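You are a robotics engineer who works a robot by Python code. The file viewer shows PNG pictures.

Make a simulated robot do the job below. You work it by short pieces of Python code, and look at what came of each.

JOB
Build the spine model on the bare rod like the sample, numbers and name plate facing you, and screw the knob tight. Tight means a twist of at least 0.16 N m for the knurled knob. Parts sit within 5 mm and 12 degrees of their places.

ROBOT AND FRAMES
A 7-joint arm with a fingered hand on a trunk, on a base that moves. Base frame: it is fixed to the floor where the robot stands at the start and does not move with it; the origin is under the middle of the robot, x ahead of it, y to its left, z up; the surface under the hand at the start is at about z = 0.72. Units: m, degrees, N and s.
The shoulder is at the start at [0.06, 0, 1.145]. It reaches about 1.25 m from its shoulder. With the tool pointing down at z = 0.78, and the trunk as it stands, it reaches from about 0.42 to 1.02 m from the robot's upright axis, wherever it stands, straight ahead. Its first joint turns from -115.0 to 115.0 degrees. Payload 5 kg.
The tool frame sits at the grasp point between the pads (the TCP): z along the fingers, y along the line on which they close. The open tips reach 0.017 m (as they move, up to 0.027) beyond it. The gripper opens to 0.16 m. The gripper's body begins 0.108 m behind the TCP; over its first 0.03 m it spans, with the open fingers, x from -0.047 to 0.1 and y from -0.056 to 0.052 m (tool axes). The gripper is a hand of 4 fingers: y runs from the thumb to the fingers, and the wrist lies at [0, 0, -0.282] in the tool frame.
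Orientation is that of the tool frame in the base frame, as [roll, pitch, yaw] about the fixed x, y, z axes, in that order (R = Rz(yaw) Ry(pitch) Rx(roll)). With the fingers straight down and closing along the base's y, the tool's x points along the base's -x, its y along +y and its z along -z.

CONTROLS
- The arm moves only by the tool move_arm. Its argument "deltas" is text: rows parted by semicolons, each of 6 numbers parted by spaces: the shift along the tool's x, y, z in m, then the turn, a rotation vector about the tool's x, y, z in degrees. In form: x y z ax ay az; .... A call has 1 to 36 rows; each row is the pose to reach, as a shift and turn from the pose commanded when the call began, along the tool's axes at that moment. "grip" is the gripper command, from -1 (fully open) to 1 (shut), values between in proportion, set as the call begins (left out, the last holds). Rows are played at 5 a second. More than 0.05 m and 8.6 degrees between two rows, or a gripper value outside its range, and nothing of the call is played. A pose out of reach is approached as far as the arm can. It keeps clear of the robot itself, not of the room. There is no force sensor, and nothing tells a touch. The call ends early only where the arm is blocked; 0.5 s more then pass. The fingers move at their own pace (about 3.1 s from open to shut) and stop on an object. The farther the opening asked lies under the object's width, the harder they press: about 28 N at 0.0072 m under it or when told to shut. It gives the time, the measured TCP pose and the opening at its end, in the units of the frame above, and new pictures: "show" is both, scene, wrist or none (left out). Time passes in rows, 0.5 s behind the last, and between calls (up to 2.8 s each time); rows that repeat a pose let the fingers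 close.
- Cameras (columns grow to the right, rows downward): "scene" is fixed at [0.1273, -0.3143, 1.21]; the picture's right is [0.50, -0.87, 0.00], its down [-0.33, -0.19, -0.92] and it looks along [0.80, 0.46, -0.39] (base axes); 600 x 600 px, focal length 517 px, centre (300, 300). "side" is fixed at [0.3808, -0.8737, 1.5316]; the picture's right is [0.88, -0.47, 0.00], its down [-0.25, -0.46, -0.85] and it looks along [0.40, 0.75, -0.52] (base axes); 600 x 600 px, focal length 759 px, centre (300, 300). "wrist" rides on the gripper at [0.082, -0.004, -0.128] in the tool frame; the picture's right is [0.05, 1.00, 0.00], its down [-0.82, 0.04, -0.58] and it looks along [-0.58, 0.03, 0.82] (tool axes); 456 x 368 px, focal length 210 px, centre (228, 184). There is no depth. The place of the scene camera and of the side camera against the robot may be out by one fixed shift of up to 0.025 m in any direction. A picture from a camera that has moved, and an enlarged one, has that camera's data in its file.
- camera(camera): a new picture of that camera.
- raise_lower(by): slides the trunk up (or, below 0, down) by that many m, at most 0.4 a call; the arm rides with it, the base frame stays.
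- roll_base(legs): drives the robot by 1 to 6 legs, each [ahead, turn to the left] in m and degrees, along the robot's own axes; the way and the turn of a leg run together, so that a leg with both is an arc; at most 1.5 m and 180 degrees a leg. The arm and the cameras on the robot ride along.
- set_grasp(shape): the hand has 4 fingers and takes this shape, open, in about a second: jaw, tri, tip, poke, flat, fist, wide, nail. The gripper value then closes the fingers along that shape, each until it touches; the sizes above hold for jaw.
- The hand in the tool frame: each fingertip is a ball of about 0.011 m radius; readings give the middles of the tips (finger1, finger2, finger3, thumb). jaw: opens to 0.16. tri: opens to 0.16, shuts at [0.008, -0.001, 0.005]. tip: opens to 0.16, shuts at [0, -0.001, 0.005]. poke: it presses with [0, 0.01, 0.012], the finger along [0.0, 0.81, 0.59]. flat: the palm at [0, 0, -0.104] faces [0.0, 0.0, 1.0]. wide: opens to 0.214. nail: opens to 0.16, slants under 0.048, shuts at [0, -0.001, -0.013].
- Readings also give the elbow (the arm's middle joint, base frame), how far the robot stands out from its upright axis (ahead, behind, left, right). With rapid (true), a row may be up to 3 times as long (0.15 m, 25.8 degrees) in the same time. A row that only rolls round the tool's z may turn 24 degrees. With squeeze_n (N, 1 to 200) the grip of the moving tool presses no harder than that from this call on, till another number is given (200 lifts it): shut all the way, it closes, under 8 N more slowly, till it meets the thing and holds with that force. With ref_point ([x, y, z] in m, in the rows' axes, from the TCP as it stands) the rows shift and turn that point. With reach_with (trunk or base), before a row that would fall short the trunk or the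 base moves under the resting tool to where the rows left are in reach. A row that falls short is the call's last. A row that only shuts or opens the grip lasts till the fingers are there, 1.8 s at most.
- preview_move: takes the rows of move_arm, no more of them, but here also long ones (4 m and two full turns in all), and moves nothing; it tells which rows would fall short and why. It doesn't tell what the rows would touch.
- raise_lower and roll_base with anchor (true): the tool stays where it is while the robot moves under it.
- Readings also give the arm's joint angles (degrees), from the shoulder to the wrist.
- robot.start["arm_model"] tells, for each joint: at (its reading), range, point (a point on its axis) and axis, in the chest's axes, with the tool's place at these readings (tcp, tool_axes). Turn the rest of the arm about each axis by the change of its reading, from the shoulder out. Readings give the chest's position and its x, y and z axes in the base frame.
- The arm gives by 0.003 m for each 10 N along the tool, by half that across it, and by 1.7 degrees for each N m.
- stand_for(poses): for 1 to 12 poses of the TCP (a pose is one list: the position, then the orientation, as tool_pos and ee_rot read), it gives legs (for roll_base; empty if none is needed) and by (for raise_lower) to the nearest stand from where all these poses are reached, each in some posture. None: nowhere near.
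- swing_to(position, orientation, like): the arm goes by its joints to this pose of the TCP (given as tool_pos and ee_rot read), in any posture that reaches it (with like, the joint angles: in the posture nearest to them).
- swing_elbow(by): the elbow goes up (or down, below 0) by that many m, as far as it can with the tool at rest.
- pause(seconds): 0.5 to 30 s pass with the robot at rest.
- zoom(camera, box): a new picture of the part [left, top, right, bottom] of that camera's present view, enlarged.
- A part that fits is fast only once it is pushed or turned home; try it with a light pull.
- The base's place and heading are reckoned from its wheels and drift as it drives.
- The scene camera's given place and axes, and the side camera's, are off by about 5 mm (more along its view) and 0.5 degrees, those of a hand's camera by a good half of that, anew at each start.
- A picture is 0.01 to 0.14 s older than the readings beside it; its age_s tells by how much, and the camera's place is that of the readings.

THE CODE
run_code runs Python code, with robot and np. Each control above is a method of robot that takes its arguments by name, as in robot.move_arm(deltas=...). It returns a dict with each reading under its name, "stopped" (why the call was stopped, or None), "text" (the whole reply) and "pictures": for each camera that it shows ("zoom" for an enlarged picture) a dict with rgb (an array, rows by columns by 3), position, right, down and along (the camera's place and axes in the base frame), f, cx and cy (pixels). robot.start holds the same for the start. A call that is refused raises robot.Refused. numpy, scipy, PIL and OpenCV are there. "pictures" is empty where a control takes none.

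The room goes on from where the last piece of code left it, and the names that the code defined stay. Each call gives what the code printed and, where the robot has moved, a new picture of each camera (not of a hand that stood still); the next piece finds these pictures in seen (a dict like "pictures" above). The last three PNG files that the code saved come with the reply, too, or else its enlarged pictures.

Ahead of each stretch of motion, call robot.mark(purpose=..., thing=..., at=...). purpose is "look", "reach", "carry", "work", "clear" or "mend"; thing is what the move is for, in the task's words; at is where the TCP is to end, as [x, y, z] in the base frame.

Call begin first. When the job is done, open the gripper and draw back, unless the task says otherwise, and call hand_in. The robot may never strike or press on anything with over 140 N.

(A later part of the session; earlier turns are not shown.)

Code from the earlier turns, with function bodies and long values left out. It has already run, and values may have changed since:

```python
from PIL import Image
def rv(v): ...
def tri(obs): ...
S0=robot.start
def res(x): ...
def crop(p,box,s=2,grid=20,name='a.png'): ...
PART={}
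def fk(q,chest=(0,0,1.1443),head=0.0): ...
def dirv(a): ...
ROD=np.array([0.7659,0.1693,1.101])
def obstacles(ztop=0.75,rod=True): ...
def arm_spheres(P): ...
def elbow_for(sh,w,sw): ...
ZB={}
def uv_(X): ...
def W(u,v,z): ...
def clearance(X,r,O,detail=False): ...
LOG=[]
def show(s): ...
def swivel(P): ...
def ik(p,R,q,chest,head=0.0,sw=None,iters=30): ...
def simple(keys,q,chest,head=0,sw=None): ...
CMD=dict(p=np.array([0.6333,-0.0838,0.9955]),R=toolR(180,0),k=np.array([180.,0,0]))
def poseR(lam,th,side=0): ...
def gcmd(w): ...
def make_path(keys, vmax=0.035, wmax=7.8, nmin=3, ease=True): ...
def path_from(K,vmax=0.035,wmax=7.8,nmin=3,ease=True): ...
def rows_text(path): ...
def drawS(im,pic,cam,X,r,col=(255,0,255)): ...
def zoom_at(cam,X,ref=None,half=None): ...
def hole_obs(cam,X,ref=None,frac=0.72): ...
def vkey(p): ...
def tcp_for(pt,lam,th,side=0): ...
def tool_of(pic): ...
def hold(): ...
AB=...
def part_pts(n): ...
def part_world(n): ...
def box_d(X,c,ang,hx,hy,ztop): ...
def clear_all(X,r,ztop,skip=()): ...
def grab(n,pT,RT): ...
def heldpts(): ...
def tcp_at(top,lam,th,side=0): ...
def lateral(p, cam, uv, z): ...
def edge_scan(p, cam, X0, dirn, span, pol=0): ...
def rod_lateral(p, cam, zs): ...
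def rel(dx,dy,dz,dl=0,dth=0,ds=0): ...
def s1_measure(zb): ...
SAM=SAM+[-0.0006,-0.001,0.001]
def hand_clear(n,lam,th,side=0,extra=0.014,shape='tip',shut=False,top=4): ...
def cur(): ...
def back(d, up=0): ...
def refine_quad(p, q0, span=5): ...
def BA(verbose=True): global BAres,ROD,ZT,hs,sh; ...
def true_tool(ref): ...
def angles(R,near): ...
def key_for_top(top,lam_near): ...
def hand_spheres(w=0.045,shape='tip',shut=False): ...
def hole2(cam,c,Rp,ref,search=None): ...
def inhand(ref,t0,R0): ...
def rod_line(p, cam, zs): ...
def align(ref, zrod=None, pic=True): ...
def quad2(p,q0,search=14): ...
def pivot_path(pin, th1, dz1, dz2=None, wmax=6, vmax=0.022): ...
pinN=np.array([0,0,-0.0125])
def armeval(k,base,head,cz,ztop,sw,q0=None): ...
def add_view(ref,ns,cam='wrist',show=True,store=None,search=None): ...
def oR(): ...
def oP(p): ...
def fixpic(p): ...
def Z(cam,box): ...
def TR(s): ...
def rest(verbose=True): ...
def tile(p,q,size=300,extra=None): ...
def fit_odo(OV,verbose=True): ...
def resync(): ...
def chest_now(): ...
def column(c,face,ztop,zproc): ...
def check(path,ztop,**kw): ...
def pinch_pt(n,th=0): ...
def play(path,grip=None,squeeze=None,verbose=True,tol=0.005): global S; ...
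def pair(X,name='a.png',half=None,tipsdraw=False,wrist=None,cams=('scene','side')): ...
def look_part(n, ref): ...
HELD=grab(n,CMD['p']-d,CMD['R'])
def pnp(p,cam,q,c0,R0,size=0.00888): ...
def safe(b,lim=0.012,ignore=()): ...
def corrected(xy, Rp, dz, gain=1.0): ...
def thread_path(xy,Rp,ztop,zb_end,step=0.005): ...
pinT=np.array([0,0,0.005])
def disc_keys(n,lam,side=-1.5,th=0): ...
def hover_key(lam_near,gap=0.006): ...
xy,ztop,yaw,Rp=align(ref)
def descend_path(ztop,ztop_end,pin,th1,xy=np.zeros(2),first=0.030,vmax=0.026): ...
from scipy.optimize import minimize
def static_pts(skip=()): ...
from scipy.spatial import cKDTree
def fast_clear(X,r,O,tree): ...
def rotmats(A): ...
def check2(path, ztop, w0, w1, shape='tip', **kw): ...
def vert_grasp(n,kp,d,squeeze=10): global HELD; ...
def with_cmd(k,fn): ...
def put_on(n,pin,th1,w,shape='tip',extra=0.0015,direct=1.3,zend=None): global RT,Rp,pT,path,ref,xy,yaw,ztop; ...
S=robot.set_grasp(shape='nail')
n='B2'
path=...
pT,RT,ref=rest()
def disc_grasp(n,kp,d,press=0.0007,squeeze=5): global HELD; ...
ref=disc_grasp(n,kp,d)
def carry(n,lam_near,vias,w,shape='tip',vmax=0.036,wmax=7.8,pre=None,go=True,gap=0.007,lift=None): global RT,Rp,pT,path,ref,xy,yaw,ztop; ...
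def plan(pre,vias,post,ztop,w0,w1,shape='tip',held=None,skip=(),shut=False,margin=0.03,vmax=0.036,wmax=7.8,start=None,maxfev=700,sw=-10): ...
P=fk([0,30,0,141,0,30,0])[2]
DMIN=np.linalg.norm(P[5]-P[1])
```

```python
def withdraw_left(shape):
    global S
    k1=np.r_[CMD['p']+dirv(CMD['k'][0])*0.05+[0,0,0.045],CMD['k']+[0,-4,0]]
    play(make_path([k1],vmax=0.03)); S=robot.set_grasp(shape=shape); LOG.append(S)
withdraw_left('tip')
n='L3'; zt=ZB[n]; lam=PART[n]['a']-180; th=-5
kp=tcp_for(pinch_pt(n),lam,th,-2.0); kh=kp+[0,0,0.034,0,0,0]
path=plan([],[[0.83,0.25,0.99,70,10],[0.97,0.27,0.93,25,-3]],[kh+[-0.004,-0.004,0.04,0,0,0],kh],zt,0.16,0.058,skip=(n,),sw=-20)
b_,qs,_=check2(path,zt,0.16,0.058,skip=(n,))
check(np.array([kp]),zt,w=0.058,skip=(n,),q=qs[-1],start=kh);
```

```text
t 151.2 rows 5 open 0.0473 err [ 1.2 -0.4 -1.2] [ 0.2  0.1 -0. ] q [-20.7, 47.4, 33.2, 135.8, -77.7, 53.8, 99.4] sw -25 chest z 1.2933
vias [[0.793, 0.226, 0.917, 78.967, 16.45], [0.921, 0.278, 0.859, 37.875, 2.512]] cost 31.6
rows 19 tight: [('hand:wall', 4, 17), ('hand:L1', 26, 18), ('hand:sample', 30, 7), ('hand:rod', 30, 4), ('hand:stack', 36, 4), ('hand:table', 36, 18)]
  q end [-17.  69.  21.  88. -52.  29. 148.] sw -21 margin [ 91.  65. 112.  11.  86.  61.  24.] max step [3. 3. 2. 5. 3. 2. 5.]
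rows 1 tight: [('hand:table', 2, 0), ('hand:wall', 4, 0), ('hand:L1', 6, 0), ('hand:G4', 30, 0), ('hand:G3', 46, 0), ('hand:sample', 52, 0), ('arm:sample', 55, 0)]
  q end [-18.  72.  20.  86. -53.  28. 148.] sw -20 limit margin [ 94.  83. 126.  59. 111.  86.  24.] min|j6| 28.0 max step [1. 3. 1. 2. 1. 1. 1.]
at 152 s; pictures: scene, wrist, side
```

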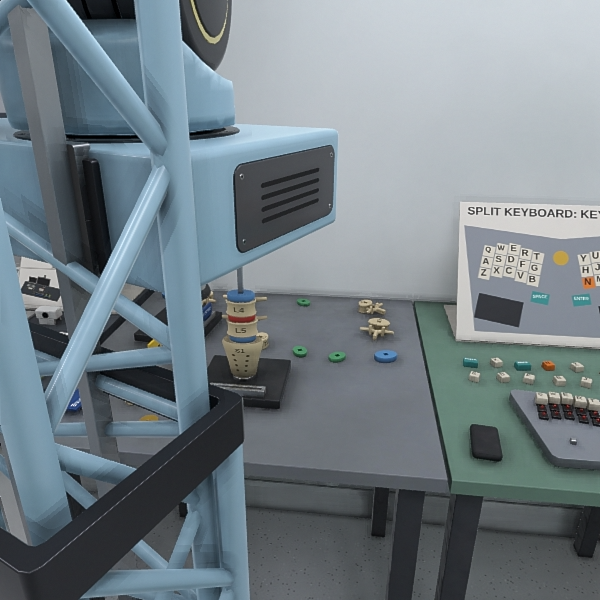

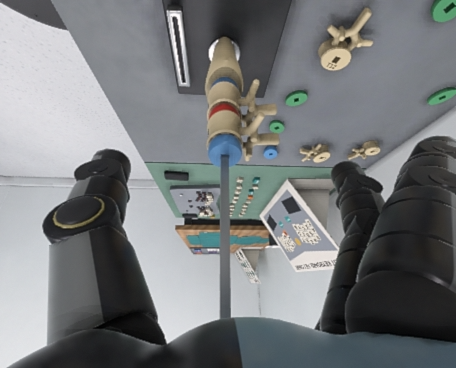

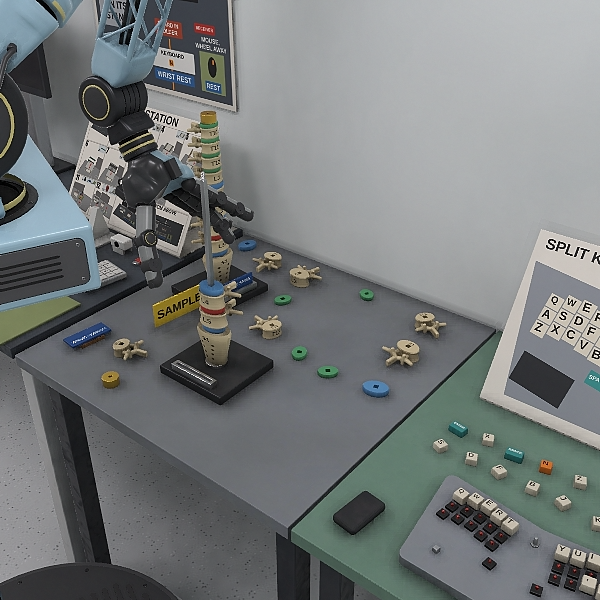

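```python
th=-6; kp=tcp_for(pinch_pt(n),lam,th,-2.0); kh=kp+[0,0,0.034,0,0,0]
path=plan([],[[0.793,0.226,0.917,79,16],[0.921,0.278,0.859,38,2]],[kh+[-0.006,-0.004,0.035,0,0,0],kh],zt,0.16,0.058,skip=(n,),sw=-20,margin=0.035)
b_,qs,_=check2(path,zt,0.16,0.058,skip=(n,))
robot.mark(purpose='reach',thing='vertebra L3',at=list(kp[:3]))
if safe(b_,0.02,ignore=('hand:wall',)):
    play(path,grip=gcmd(0.058),squeeze=10)
    pT,RT,ref=rest(); d=look_part(n,ref)
    pair(PART[n]['c']+[0,0,0.06],wrist=[114,80,342,264],cams=('side',),half=1.6);
```

```text
vias [[0.789, 0.224, 0.952, 78.86, 16.24], [0.961, 0.271, 0.898, 36.547, 1.789]] cost 29.2
rows 19 tight: [('hand:wall', 6, 18), ('hand:L1', 26, 18), ('hand:rod', 27, 4), ('hand:sample', 34, 7), ('hand:table', 36, 18), ('hand:stack', 52, 4)]
  q end [-19.  68.  18.  89. -49.  27. 147.] sw -18 margin [ 91.  63. 110.  11.  86.  61.  25.] max step [4. 3. 3. 4. 4. 2. 7.]
t 156.5 rows 19 open 0.0575 err [2.4 0.2 1.1] [ 0.2  0.1 -0.1] q [-19.1, 68.1, 18.4, 88.9, -49.0, 26.9, 146.8] sw -18 chest z 1.2929
rest err mm [0.  1.4 1.5] deg [ 0.29  0.21 -0.13]
look L3 shift mm [-0.4 -1.6 -0. ] yaw diff -0.3 pnp z -0.8 fit 0.05
at 156 s; pictures: scene, wrist, side, a.png
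```

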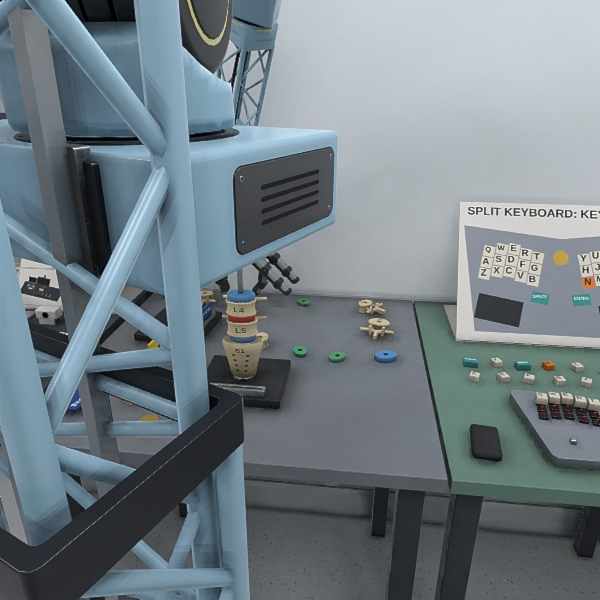

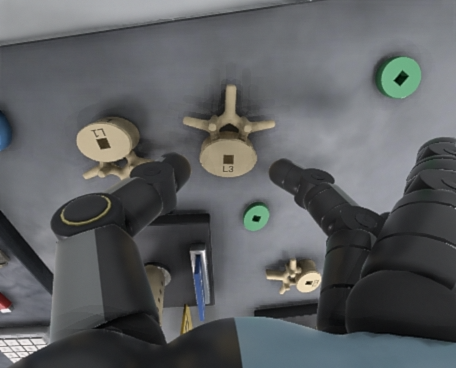

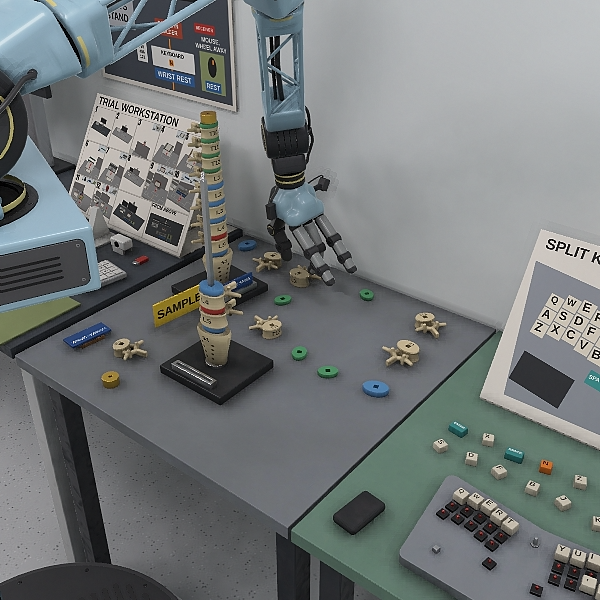

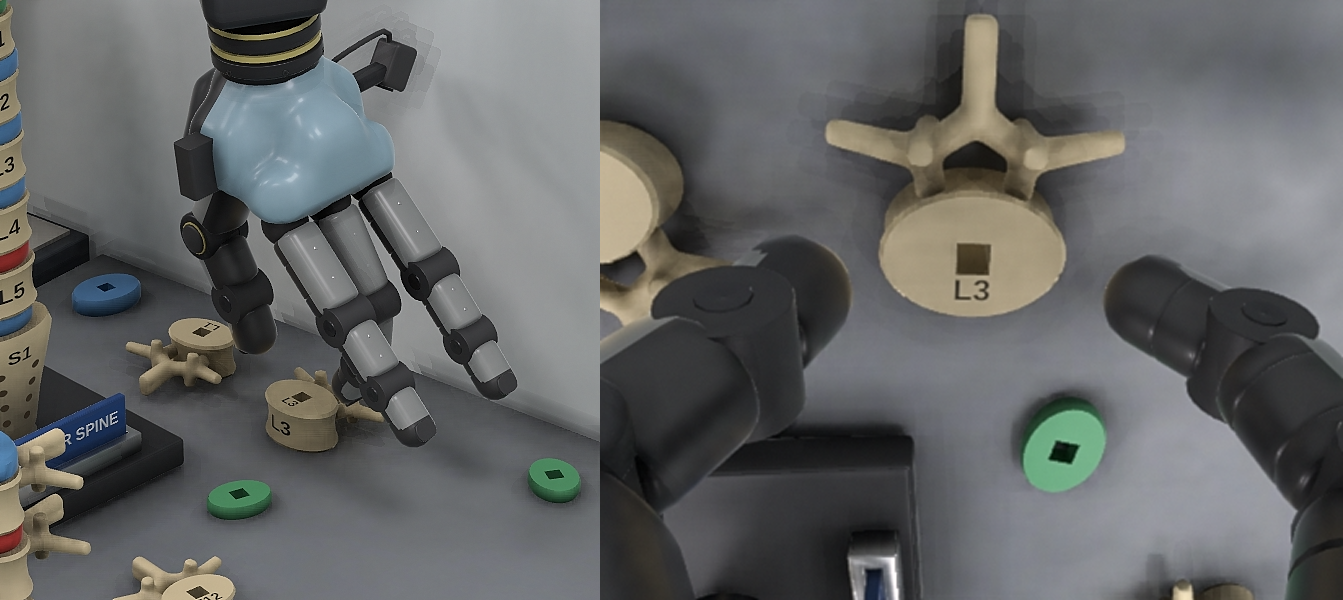

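```python
import inspect
robot.mark(purpose='reach',thing='vertebra L3',at=[float(v) for v in (kp[:3]+d)])
ok,ref=vert_grasp(n,kp,d)
print(ok,S['opening'])
```

```text
t 157.8 rows 5 open 0.0569 err [ 1.   0.4 -0.9] [ 0.2  0.  -0.3] q [-20.0, 71.2, 17.0, 87.0, -49.7, 25.2, 147.5] sw -17 chest z 1.2913
t 159.3 rows 1 open 0.0448 err [ 0.6  0.4 -1.2] [ 0.2  0.  -0.3] q [-20.0, 71.2, 17.0, 87.0, -49.7, 25.1, 147.5] sw -17 chest z 1.2913
rest err mm [ 0.5 -0.  -1. ] deg [ 0.35  0.2  -0.09]
[[0.0305, 0.1118, -0.0054], [-0.0008, 0.0306, 0.0062], [-0.03, 0.1103, -0.0027], [-0.0004, -0.0358, 0.004]]
expected [ 0.9 -0.2 -3.8]
in hand t mm [ 1.6  0.5 -4. ] px [ 11.9 -39.5] turned by [-0.9 -0.5 -0.2] fit 0.04
True 0.0448
at 159 s; pictures: scene, wrist, side, 456_zoom.png
```

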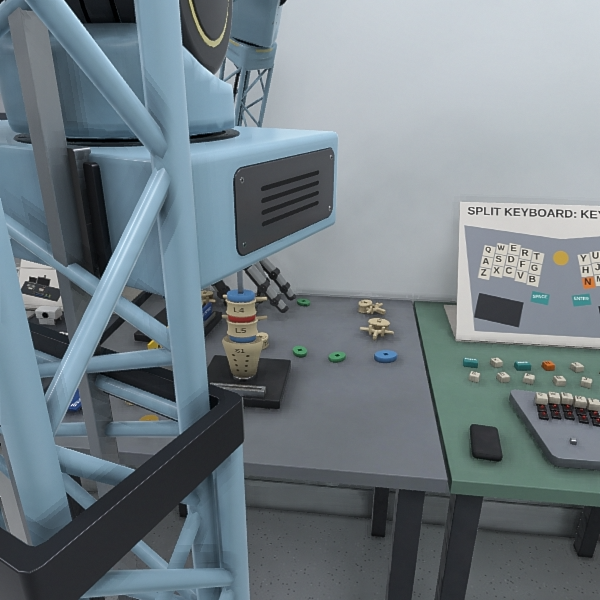

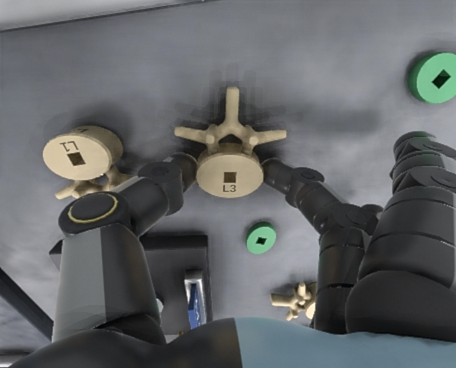

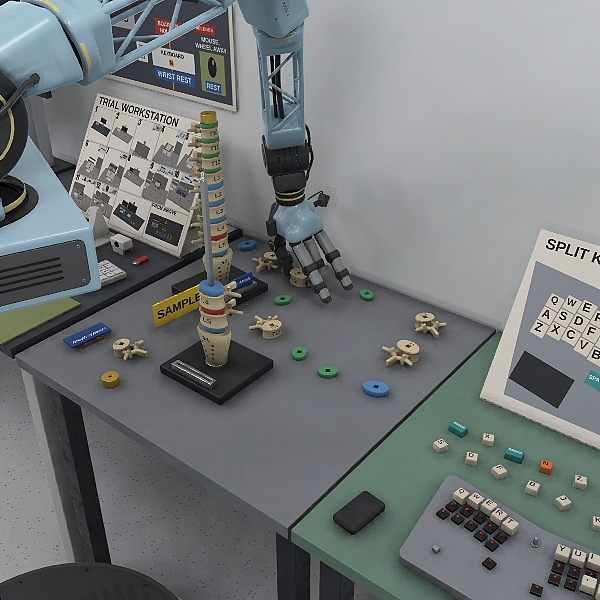

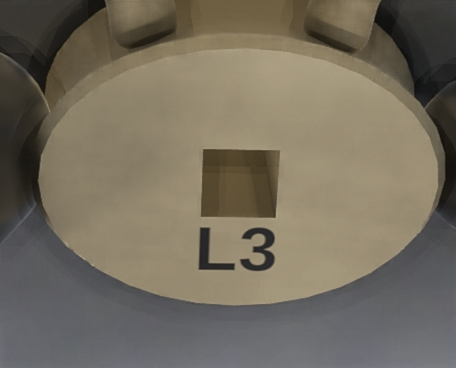

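```python
kh=hover_key(23,0.007); print(kh,cur())
c0=cur()
vias=[np.r_[1.0,0.315,0.90,16,-6,-2],np.r_[0.88,0.215,1.11,20,-6,-2]]
pre=[c0+[-0.003,-0.002,0.04,0,0,0]]
carry(n,23,vias,0.045,pre=pre,go=False)
print(path.round(3))
```

```text
[ 0.7636  0.1684  1.1295 22.8542 -6.4668 -1.1043] [ 1.0419  0.3756  0.7407 13.6085 -6.     -2.    ]
vias [[0.969, 0.327, 0.871, 14.321, -3.836], [0.839, 0.229, 1.119, 20.675, 9.484]] cost 105.0
rows 19 tight: [('part:rod', 1, 18), ('part:table', 6, 0), ('hand:wall', 8, 0), ('hand:table', 9, 0), ('hand:L1', 14, 0), ('hand:rod', 23, 18)]
  q end [ 23.   8.  52. 145. -18.  25. 112.] sw -6 margin [ 87.  24.  93.   2. 114.  65.  24.] max step [6. 8. 3. 8. 5. 8. 6.]
[[ 1.041  0.375  0.754 13.609 -6.    -2.   ]
 [ 1.039  0.373  0.782 13.609 -6.    -2.   ]
 [ 1.025  0.364  0.811 13.706 -5.69  -2.   ]
 [ 1.003  0.35   0.834 13.903 -5.074 -2.   ]
 [ 0.981  0.335  0.856 14.151 -4.327 -2.   ]
 [ 0.963  0.322  0.882 14.453 -3.457 -2.   ]
 [ 0.948  0.311  0.911 14.891 -2.159 -2.   ]
 [ 0.934  0.302  0.941 15.448 -0.522 -2.   ]
 [ 0.922  0.293  0.972 16.098  1.314 -2.   ]
 [ 0.91   0.284  1.003 16.827  3.246 -2.   ]
 [ 0.897  0.274  1.034 17.625  5.18  -2.   ]
 [ 0.883  0.264  1.063 18.489  6.999 -2.   ]
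 [ 0.867  0.251  1.091 19.413  8.522 -2.   ]
 [ 0.847  0.235  1.114 20.366  9.414 -2.   ]
 [ 0.822  0.216  1.127 21.227  7.553 -1.892]
 [ 0.796  0.195  1.136 21.974  2.039 -1.582]
 [ 0.774  0.177  1.143 22.583 -3.649 -1.263]
 [ 0.764  0.168  1.139 22.854 -6.467 -1.104]
 [ 0.764  0.168  1.129 22.854 -6.467 -1.104]]
at 159 s; pictures: none, as the robot has not moved
```

```python
def carry_keys(n,keys,w,shape='tip',vmax=0.036,wmax=7.8,go=True,lift=None,lim=0.008):
    global path,xy,ztop,yaw,Rp,pT,RT,ref
    c0=cur(); lift=np.zeros((0,6)) if lift is None else np.array([c0+[0,0,z,0,0,0] for z in lift]); st=lift[-1] if len(lift) else c0
    path=np.vstack([lift,path_from(np.array([st]+list(keys)),vmax,wmax)])
    b_,qs,_=check2(path,ZB[n],w,w,shape=shape,held=heldpts(),shut=True)
    bad={k:v for k,v in b_.items() if 1+len(lift)<v[1]<len(path)-3 or k in ('joint','reach')}
    if safe(bad,lim) and go:
        play(path); pT,RT,ref=rest()
        if S['opening']<w-0.012: print('LOST IT'); return False
        xy,ztop,yaw,Rp=align(ref); return True
    return False
keys=[c0+[-0.003,-0.002,0.04,0,0,0],np.r_[0.975,0.32,0.90,15,-6,-2],np.r_[0.85,0.218,1.125,20.5,-6,-1.6],kh+[0.004,0.002,0.016,0,0,0],kh]
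robot.mark(purpose='carry',thing='vertebra L3 to the rod',at=[float(v) for v in kh[:3]])
print(carry_keys(n,keys,0.045))
```

```text
rows 19 tight: [('part:rod', 1, 18), ('part:table', 6, 0), ('hand:wall', 8, 0), ('hand:table', 9, 0), ('hand:L1', 14, 0), ('hand:rod', 23, 18)]
  q end [ 21.   7.  50. 145. -17.  25. 111.] sw -6 margin [ 89.  24.  96.   2. 114.  83.  24.] max step [5. 5. 4. 5. 6. 2. 7.]
t 163.6 rows 19 open 0.0448 err [-0.3 -0.5  0.3] [ 0.2  0.  -0.5] q [21.8, 7.5, 50.4, 145.0, -17.8, 24.7, 111.4] sw -6 chest z 1.2931
rest err mm [-0.9  0.7  2. ] deg [ 0.32  0.02 -0.35]
in hand t mm [ 1.78  0.68 -4.16] px [ 13.5 -40. ] turned by [1.7 0.  0. ] fit 0.04
side 0.40 wrist -0.33 rod 0.18 (1.16) -> offset mm [-0.27  0.43] top z 1.1346 | by readings [-0.5  0.1] 1.1358 | yaw -0.2 up [ 0.7 -1.9]
True
at 164 s; pictures: scene, wrist, side, t.png
```

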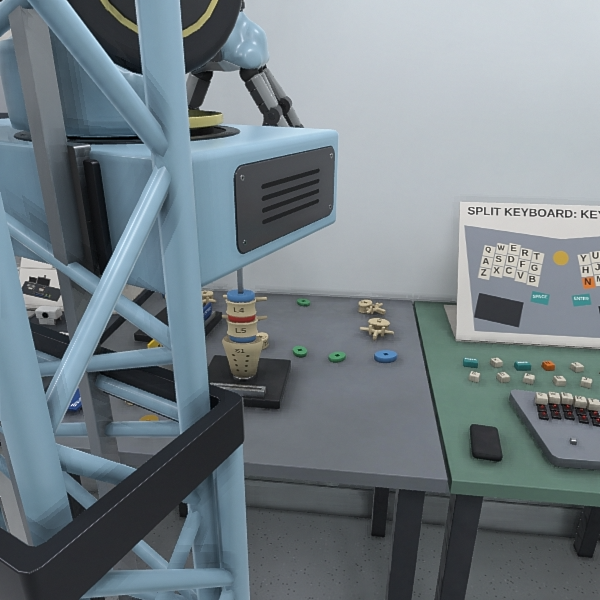

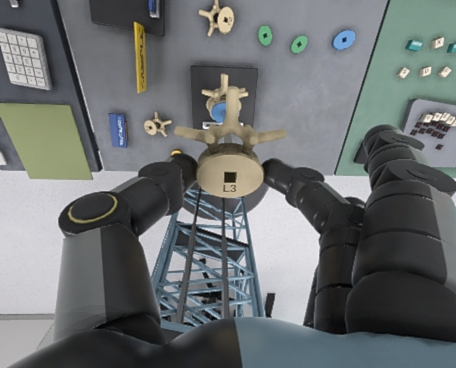

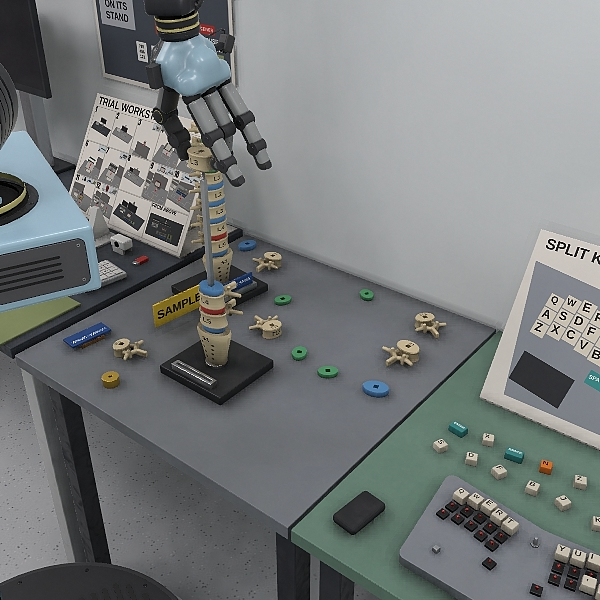

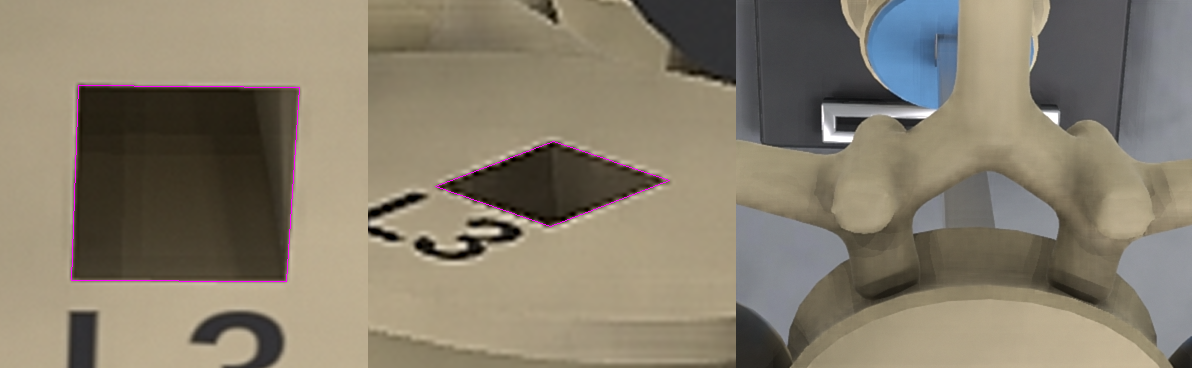

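```python
robot.mark(purpose='carry',thing='vertebra L3 down the rod',at=[float(ROD[0]),float(ROD[1]),float(ZB[n]+0.02)])
print(put_on(n,pinT,33,0.045))
pT,RT,ref=rest(); print(S['opening'],S['fingertips'])
pair(np.r_[ROD[:2],ZB[n]+0.01],half=0.6)
```

```text
rows 24 tight: [('hand:rod', 13, 20), ('hand:stack', 98, 23), ('hand:sample', 99, 23), ('arm:rod', 111, 23), ('arm:sample', 154, 23), ('hand:stand', 157, 23), ('hand:table', 178, 23)]
  q end [  1.  54.  32. 119. -34.  53. 124.] sw -27 limit margin [ 90.  26.  97.   1. 126.  53.  40.] min|j6| 21.0 max step [3. 4. 2. 4. 4. 7. 4.]
t 168.9 rows 24 open 0.0395 err [-0.5  1.7  0.6] [ 0.2 -0.1 -0.3] q [1.0, 54.0, 32.3, 119.4, -33.4, 53.2, 123.5] sw -26 chest z 1.2927
True
rest err mm [-0.8  2.   1.3] deg [ 0.27  0.04 -0.1 ]
0.0395 [[0.0301, 0.0987, 0.0025], [0.0001, 0.0289, 0.006], [-0.0299, 0.1019, 0.0018], [0.0005, -0.0317, 0.0043]]
at 169 s; pictures: scene, wrist, side, a.png
```

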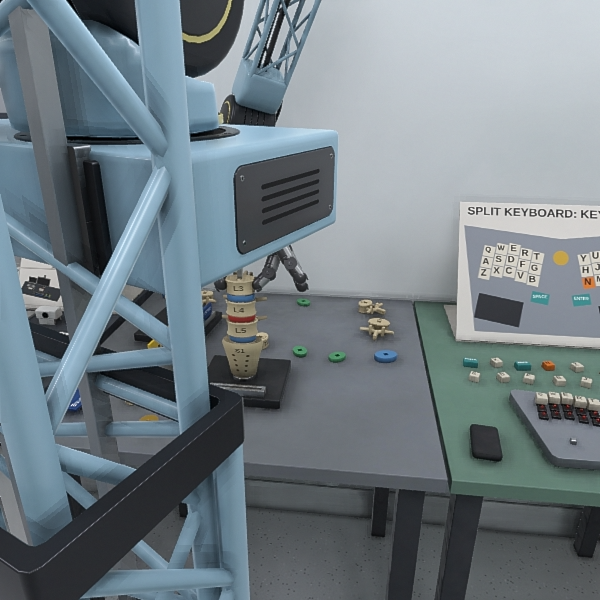

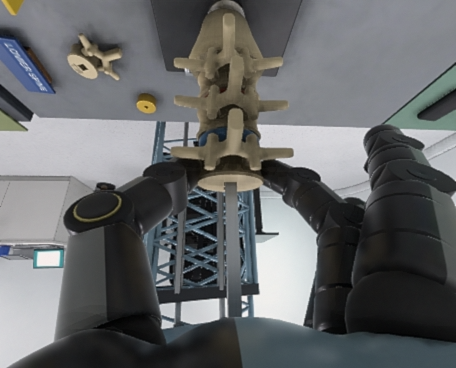

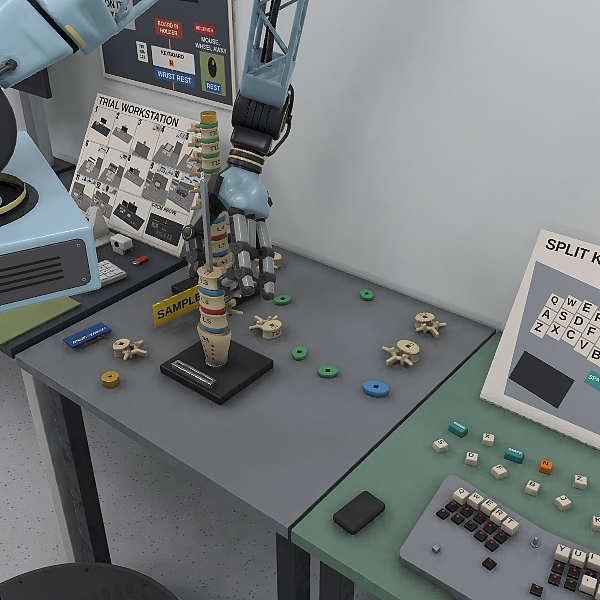

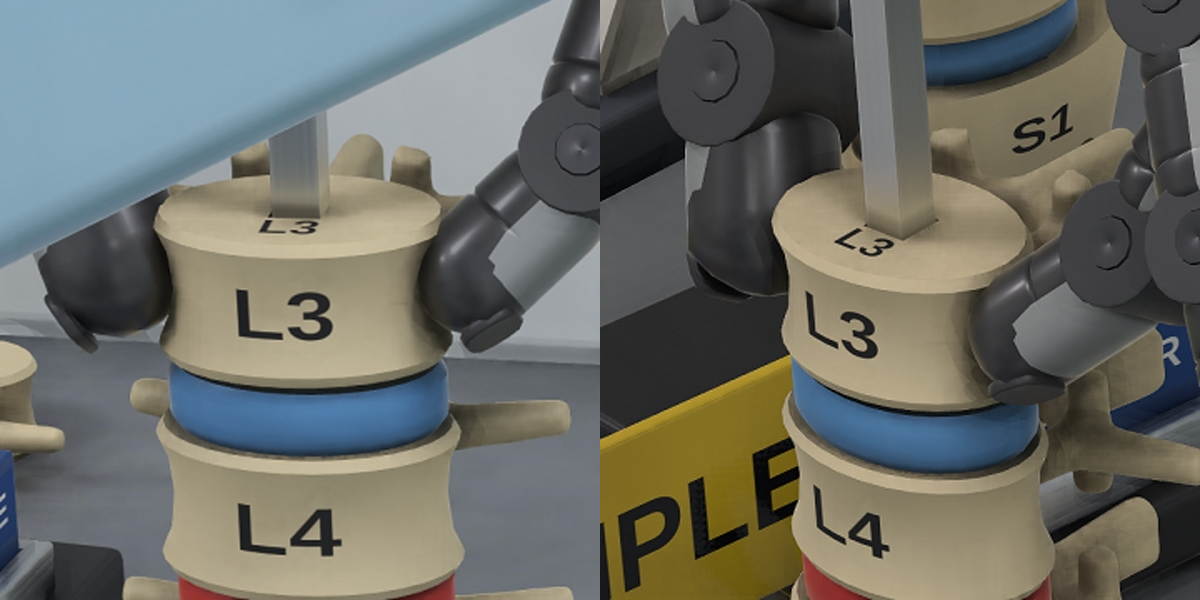

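```python
zt=ZB['B3']; n='B3'
def disc_clear(n,lam,side=-2.5,th=0,extra=0.010,shut=False,top=5):
    kp,kh=disc_keys(n,lam,side,th); R=poseR(*kp[3:]); a,b=AB[n]; w=2*b+(0 if shut else extra)
    H=hand_spheres(w,'nail',shut); X=kp[:3]+H[:,:3]@R.T
    D=clear_all(X,H[:,3],zt,(n,)); D['table']=np.min((X[:,2]-0.72-H[:,3])[:-2])
    return [(k_,round(v*1000)) for k_,v in sorted(D.items(),key=lambda kv:kv[1])[:top]]
for lam in (-48,132):
    print(lam,disc_clear(n,lam),disc_clear(n,lam,shut=True))
```

```text
-48 [('L2', -8), ('table', -1), ('G2', 62), ('rboard', 102), ('T11', 110)] [('table', -8), ('L2', -4), ('G2', 61), ('rboard', 102), ('T11', 112)]
132 [('L2', -4), ('table', -1), ('T11', 53), ('G2', 63), ('G1', 113)] [('L2', -11), ('table', -8), ('G2', 60), ('T11', 73), ('G1', 106)]
at 169 s; pictures: none, as the robot has not moved
```

```python
z1=zoom_at('side',PART['B4']['c'],S0['pictures']['side'],1.0); z2=zoom_at('side',(PART['B3']['c']+PART['L2']['c'])/2,S0['pictures']['side'],1.0)
z3=zoom_at('scene',(PART['B3']['c']+PART['L2']['c'])/2,S0['pictures']['scene'],1.0)
Image.fromarray(np.hstack([z1['rgb'],z2['rgb'],z3['rgb']])).save('a.png')
for m in ['B4','L1','B3','L2','G4','T11']: print(m,uv_(PART[m]['c']).round(4),PART[m]['a'])
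print(uv_(SAM if len(SAM)==3 else np.r_[SAM,0]))
```

```text
B4 [[1.1584 0.1366 0.7305]] 101.05856197636281
L1 [[1.134  0.0368 0.7425]] 25.190388884842754
B3 [[ 0.8992 -0.3993  0.7305]] 42.0546011966127
L2 [[ 1.0214 -0.3873  0.7435]] 12.881690296603416
G4 [[ 1.1506 -0.2067  0.7275]] 165.8840787730639
T11 [[ 1.1306 -0.3575  0.7405]] 81.47225120716894
[[0.9714 0.0426 1.106 ]]
at 169 s; pictures: a.png
```

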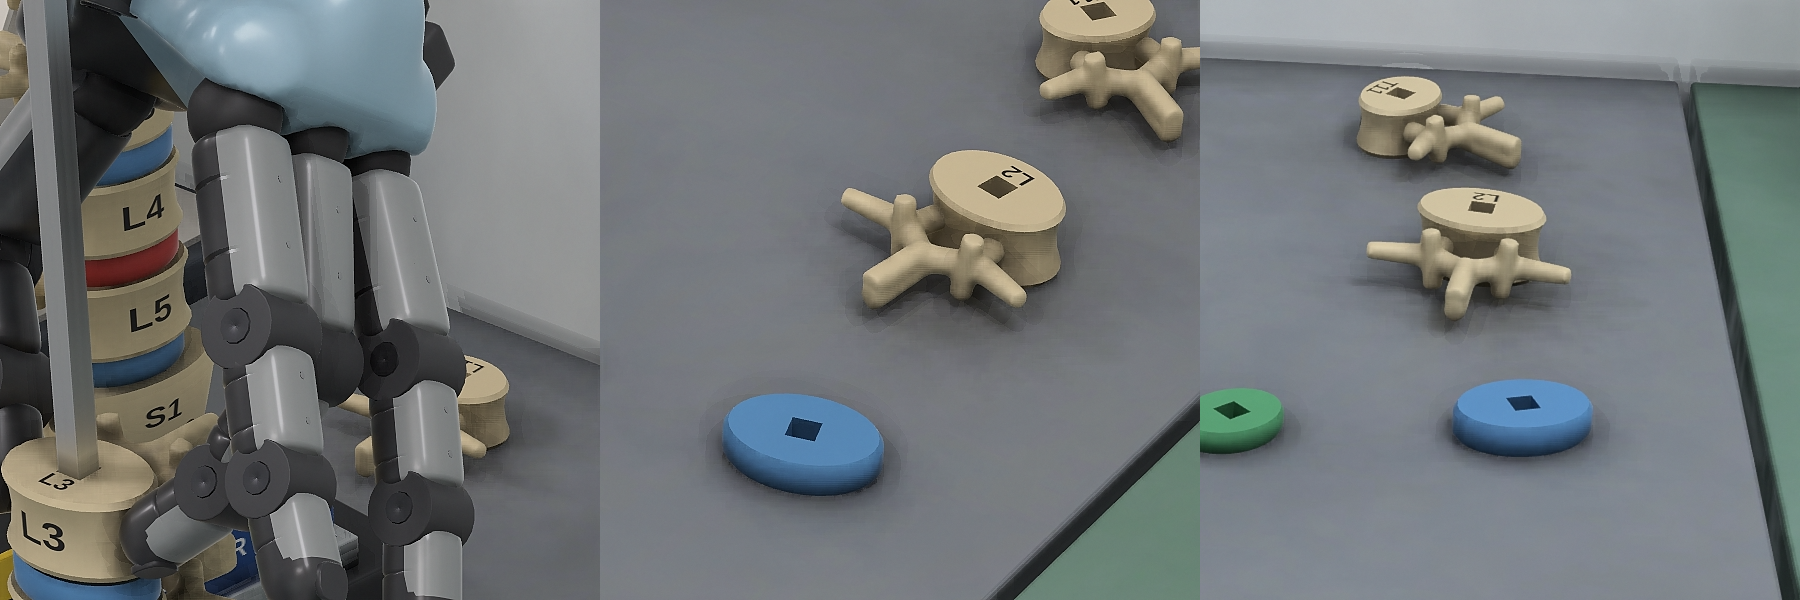

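```python
for a_,b_ in (((866,280),(1456,299)),((867,302),(1456,315)),((846,194),(1369,247)),((1022,298),(1569,275))):
    X,e=tri([(z2,'side',[a_[0]-600,a_[1]]),(z3,'scene',[b_[0]-1200,b_[1]])]); dd=X-PART['B3']['c']
    print(X.round(4),np.round(e,4),'from B3: dist %.1f dir %.1f'%(np.hypot(*dd[:2])*1000,np.degrees(np.arctan2(dd[1],dd[0]))),'from L2 %.1f'%(np.hypot(*(X-PART['L2']['c'])[:2])*1000))
im=crop(S0['pictures']['side'],[200,205,310,290],s=8,grid=10,name='b.png')
print([ (l['opening'],l['fingertips']) for l in LOG if l.get('fingertips') and l['fingertips'][1][2]<-0.005][:40:3])
```

```text
[1.0352 0.0307 0.7353] [0.0009 0.0009] from B3: dist 68.8 dir 41.6 from L2 57.8
[1.0356 0.0301 0.7283] [0.0002 0.0002] from B3: dist 68.7 dir 41.0 from L2 57.5
[1.0551 0.072  0.7357] [0.0001 0.0001] from B3: dist 112.5 dir 50.6 from L2 45.9
[1.0722 0.0028 0.7349] [0.0001 0.0001] from B3: dist 90.2 dir 11.3 from L2 45.5
[(0.0427, [[0.0302, 0.1236, -0.0134], [0.0003, 0.0329, -0.0119], [-0.0299, 0.1243, -0.0137], [-0.0006, -0.036, -0.0146]]), (0.0308, [[0.03, 0.1127, -0.0049], [-0.0006, 0.0243, -0.0116], [-0.0297, 0.1133, -0.0064], [0.0005, -0.0293, -0.0152]]), (0.028, [[0.0295, 0.11, -0.0036], [0.0003, 0.0243, -0.0108], [-0.0304, 0.1104, -0.0037], [-0.0001, -0.0286, -0.0142]]), (0.0478, [[0.0309, 0.1235, -0.015], [-0.0001, 0.0346, -0.0125], [-0.0304, 0.1213, -0.0118], [0.0003, -0.0369, -0.0139]]), (0.0355, [[0.0298, 0.1206, -0.0116], [-0.0003, 0.026, -0.0123], [-0.0297, 0.1209, -0.0116], [-0.0003, -0.0299, -0.014]]), (0.0276, [[0.0297, 0.1071, -0.0018], [0.0, 0.0232, -0.0114], [-0.03, 0.1079, -0.0019], [-0.0003, -0.0288, -0.0132]]), (0.0428, [[0.0305, 0.1227, -0.0126], [-0.0009, 0.0318, -0.0117], [-0.0304, 0.1253, -0.0154], [-0.0002, -0.0354, -0.0143]]), (0.0283, [[0.0303, 0.1109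, -0.0037], [0.0001, 0.024, -0.0116], [-0.0302, 0.1009, 0.0018], [0.0002, -0.0284, -0.0153]]), (0.0473, [[0.0296, 0.1229, -0.0133], [0.0001, 0.0326, -0.0124], [-0.03, 0.125, -0.0151], [-0.0006, -0.0365, -0.0139]])]
at 169 s; pictures: b.png
```

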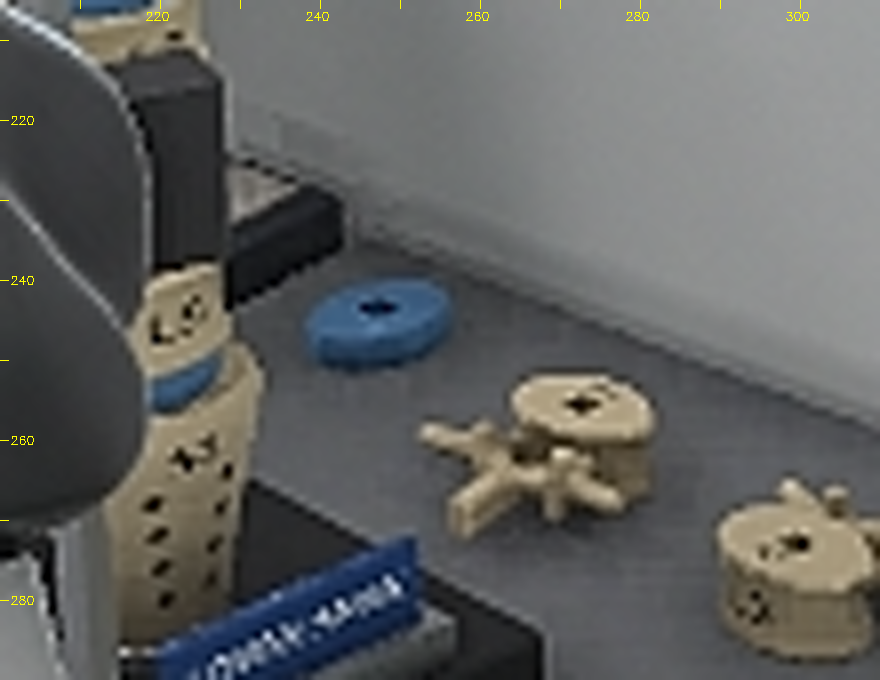

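```python
# swap the names of the two blue discs: the corner one goes on next
PART['B3'],PART['B4']=PART['B4'],PART['B3']
OV=[(p_,c_,{'B3':'B4','B4':'B3'}.get(m_,m_),q_) for p_,c_,m_,q_ in OV]
ch,hd=chest_now(); print(ch,hd)
tipP=np.array([0,0.011,0.006])
for lam,th,side in [(203,20,-25),(203,25,-30),(215,20,-25),(225,25,-15),(203,15,-35),(203,20,-15)]:
    R=poseR(lam,th,side); k=np.r_[np.r_[PART['B3']['c'][:2],0.741]-R@tipP,lam,th,side]
    out=[]
    for sw in (0,-15,-30,-45,-60):
        r=armeval(k,ch[:2],hd,ch[2],0.925,sw,q0=np.array([-35,65,20,80,-30,30,-30]))
        out.append(None if r is None else (sw,round(r[0]*1000),round(r[1]),r[2].round(0).tolist()[3:]))
    print(lam,th,side,'wrist uv',uv_(k[:3]-0.282*R[:,2]).round(3),out)
```

```text
[0.3544 0.0015 1.2923] 0.02818528885223262
203 20 -25 wrist uv [[1.071 0.005 0.982]] [(0, -19, 63, [84.0, 97.0, 20.0, -174.0]), (-15, 2, 63, [84.0, 88.0, 10.0, -176.0]), (-30, 15, 63, [84.0, -41.0, 1.0, -58.0]), (-45, 21, 63, [84.0, -90.0, 11.0, -19.0]), (-60, 24, 63, [84.0, -98.0, 22.0, -22.0])]
203 25 -30 wrist uv [[ 1.055 -0.017  0.962]] [(0, -10, 51, [86.0, 113.0, 27.0, -193.0]), (-15, 12, 61, [86.0, -68.0, -17.0, -24.0]), (-30, 22, 61, [86.0, -54.0, -7.0, -49.0]), (-45, 28, 28, [86.0, -136.0, 6.0, 23.0]), (-60, 32, 51, [86.0, -113.0, 15.0, -12.0])]
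215 20 -25 wrist uv [[ 1.1   -0.01   0.982]] [(0, 4, 68, [79.0, 78.0, 26.0, -166.0]), (-15, 23, 68, [79.0, 56.0, 17.0, -156.0]), (-30, 40, 68, [79.0, 11.0, 11.0, -120.0]), (-45, 49, 68, [79.0, -45.0, 14.0, -76.0]), (-60, 52, 63, [79.0, -72.0, 22.0, -59.0])]
225 25 -15 wrist uv [[1.082 0.014 0.991]] [(0, -18, 65, [82.0, 85.0, 18.0, -182.0]), (-15, 0, 65, [82.0, 61.0, 9.0, -169.0]), (-30, 14, 65, [82.0, -39.0, 6.0, -80.0]), (-45, 24, 65, [82.0, -79.0, 15.0, -50.0]), (-60, 26, 64, [82.0, -92.0, 25.0, -48.0])]
203 15 -35 wrist uv [[ 1.099 -0.038  0.963]] [(0, 22, 69, [78.0, 84.0, 32.0, -162.0]), (-15, 42, 69, [78.0, 69.0, 23.0, -157.0]), (-30, 59, 69, [78.0, 40.0, 14.0, -139.0]), (-45, 66, 69, [78.0, -13.0, 12.0, -97.0]), (-60, 69, 62, [78.0, -55.0, 18.0, -64.0])]
203 20 -15 wrist uv [[1.064 0.052 1.   ]] [(0, -37, 63, [84.0, 87.0, 9.0, -160.0]), (-15, -29, 63, [84.0, -61.0, 2.0, -23.0]), (-30, -20, 63, [84.0, -91.0, 13.0, -4.0]), (-45, -11, 63, [84.0, -99.0, 23.0, -7.0]), (-60, -5, 58, [84.0, -106.0, 33.0, -12.0])]
at 169 s; pictures: none, as the robot has not moved
```

```python
c0=cur()
k1=np.r_[c0[:3]+dirv(23)*0.04+[0,0,0.04],c0[3:]+[0,-2,0]]
k2=np.r_[W(0.90,-0.142,0.985),40,22,-4]
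p_=path_from(np.array([c0,k1,k2]),0.03,7)
b_,qs,P=check(p_,ZB['B3'],w=0.07,shape='tip')
if safe(b_,0.008,ignore=('hand:stack',)):
    robot.mark(purpose='clear',thing='vertebra L3',at=[float(v) for v in k2[:3]])
    play(hold(),grip=gcmd(0.068))
    play(p_)
    S=robot.set_grasp(shape='poke'); LOG.append(S); show(S)
    pT,RT,ref=rest()
    zz=pair(CMD['p']-CMD['R'][:,2]*0.05,half=1.4,tipsdraw=True)
```

```text
rows 8 tight: [('hand:stack', 7, 0), ('hand:rod', 16, 0), ('hand:sample', 72, 7), ('arm:rod', 115, 0), ('hand:wall', 148, 7), ('arm:sample', 156, 0), ('hand:stand', 161, 0)]
  q end [ -1.  49.  37. 111. -40.  59. 112.] sw -27 limit margin [110.  67. 110.  28. 124.  55.  48.] min|j6| 53.0 max step [1. 1. 1. 2. 3. 2. 2.]
t 170.8 rows 1 open 0.0669 err [-0.3  1.9  0.8] [ 0.2 -0.1 -0.3] q [1.0, 54.0, 32.3, 119.4, -33.4, 53.2, 123.5] sw -26 chest z 1.2927
t 172.8 rows 8 open 0.067 err [ 0.   1.1 -0.6] [ 0.2  0.  -0.3] q [-0.9, 49.0, 36.7, 110.5, -40.0, 58.6, 112.6] sw -27 chest z 1.2935
t 174.4 pos [0.8843, 0.2253, 0.9851] rot [176.2, 21.8, 39.8] open 0.0 stopped None
 q [-0.9, 48.9, 36.7, 110.6, -40.0, 58.5, 112.7] elbow [0.8142, 0.037, 1.5977] chest [0.3563, 0.0023, 1.2935] base [0.3557, 0.0026, 0.2]
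 tips [[0.0303, 0.0113, -0.0346], [-0.0008, 0.0154, -0.0339], [-0.0296, 0.0126, -0.0381], [-0.0003, 0.0052, 0.0056]]
rest err mm [-0.1  2.6 -0.1] deg [ 0.21  0.07 -0.38]
at 174 s; pictures: scene, wrist, side, a.png
```

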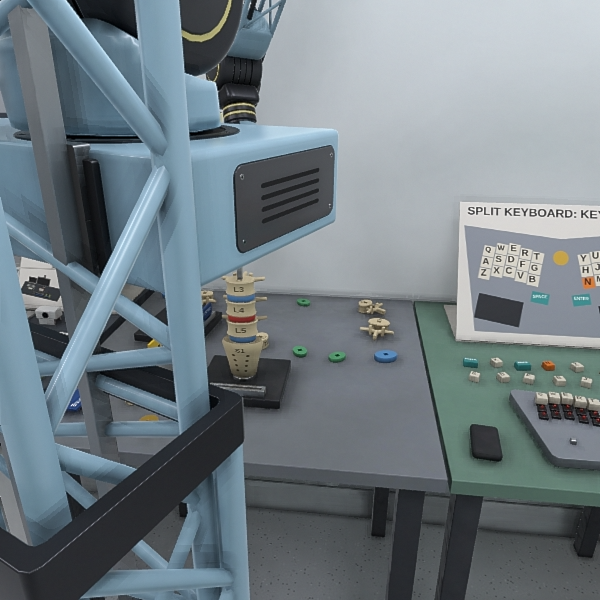

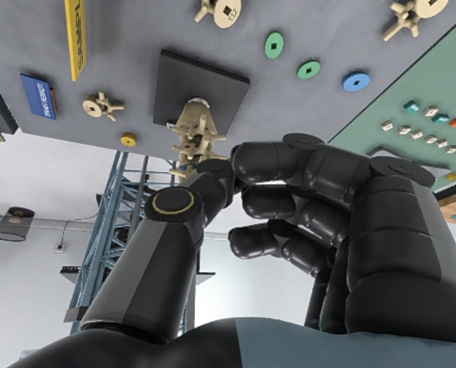

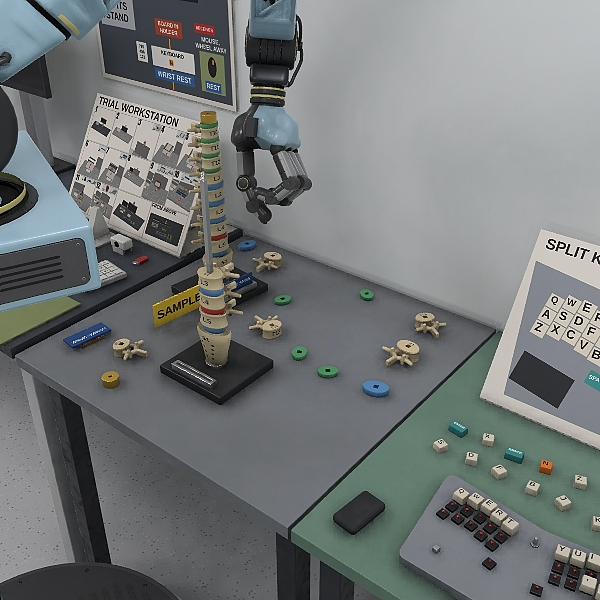

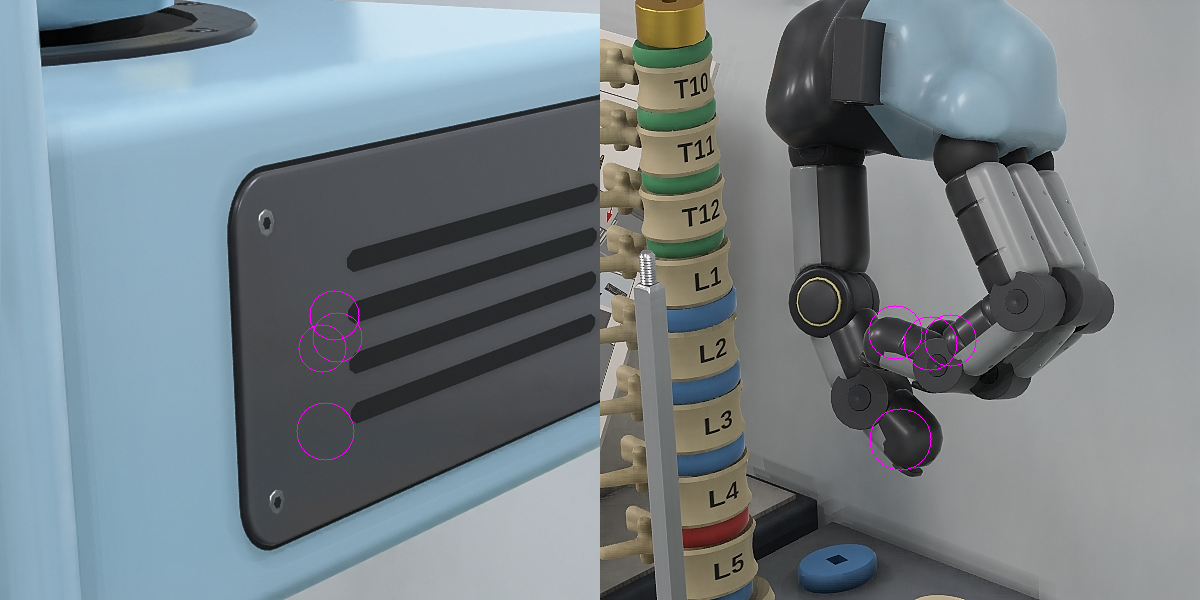

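```python
_hs_old=hand_spheres
def hand_spheres(w=0.045,shape='tip',shut=False):
    if shape!='poke': return _hs_old(w,shape,shut)
    B=_hs_old(0.02,'jaw')[:17]; L=[]
    def chain(pts,x):
        for a,b in zip(pts[:-1],pts[1:]):
            for t in (0,0.5): y,z,r=np.array(a)*(1-t)+np.array(b)*t; L.append((x,y,z,r))
        L.append((x,)+tuple(pts[-1]))
    for x in (-0.03,0,0.03): chain([(0.035,-0.105,0.014),(0.069,-0.052,0.015),(0.037,-0.024,0.012),(0.013,-0.035,0.011)],x)
    chain([(-0.037,-0.105,0.017),(-0.040,-0.052,0.018),(-0.019,-0.012,0.013),(0.005,0.0056,0.013)],0)
    return np.vstack([B,L])
H=hand_spheres(0,'poke'); im=zz[1]['rgb'].copy(); drawS(im,zz[1],'side',pT+H[:,:3]@RT.T,H[:,3])
zc=zoom_at('side',PART['B3']['c']+[0,0,0.02],S0['pictures']['side'],1.0)
zt_=zoom_at('side',pT+RT@[0,0,0],S0['pictures']['side'],0.5)
Image.fromarray(np.hstack([im,zc['rgb'],zt_['rgb']])).save('a.png')
```

```text
at 174 s; pictures: a.png
```

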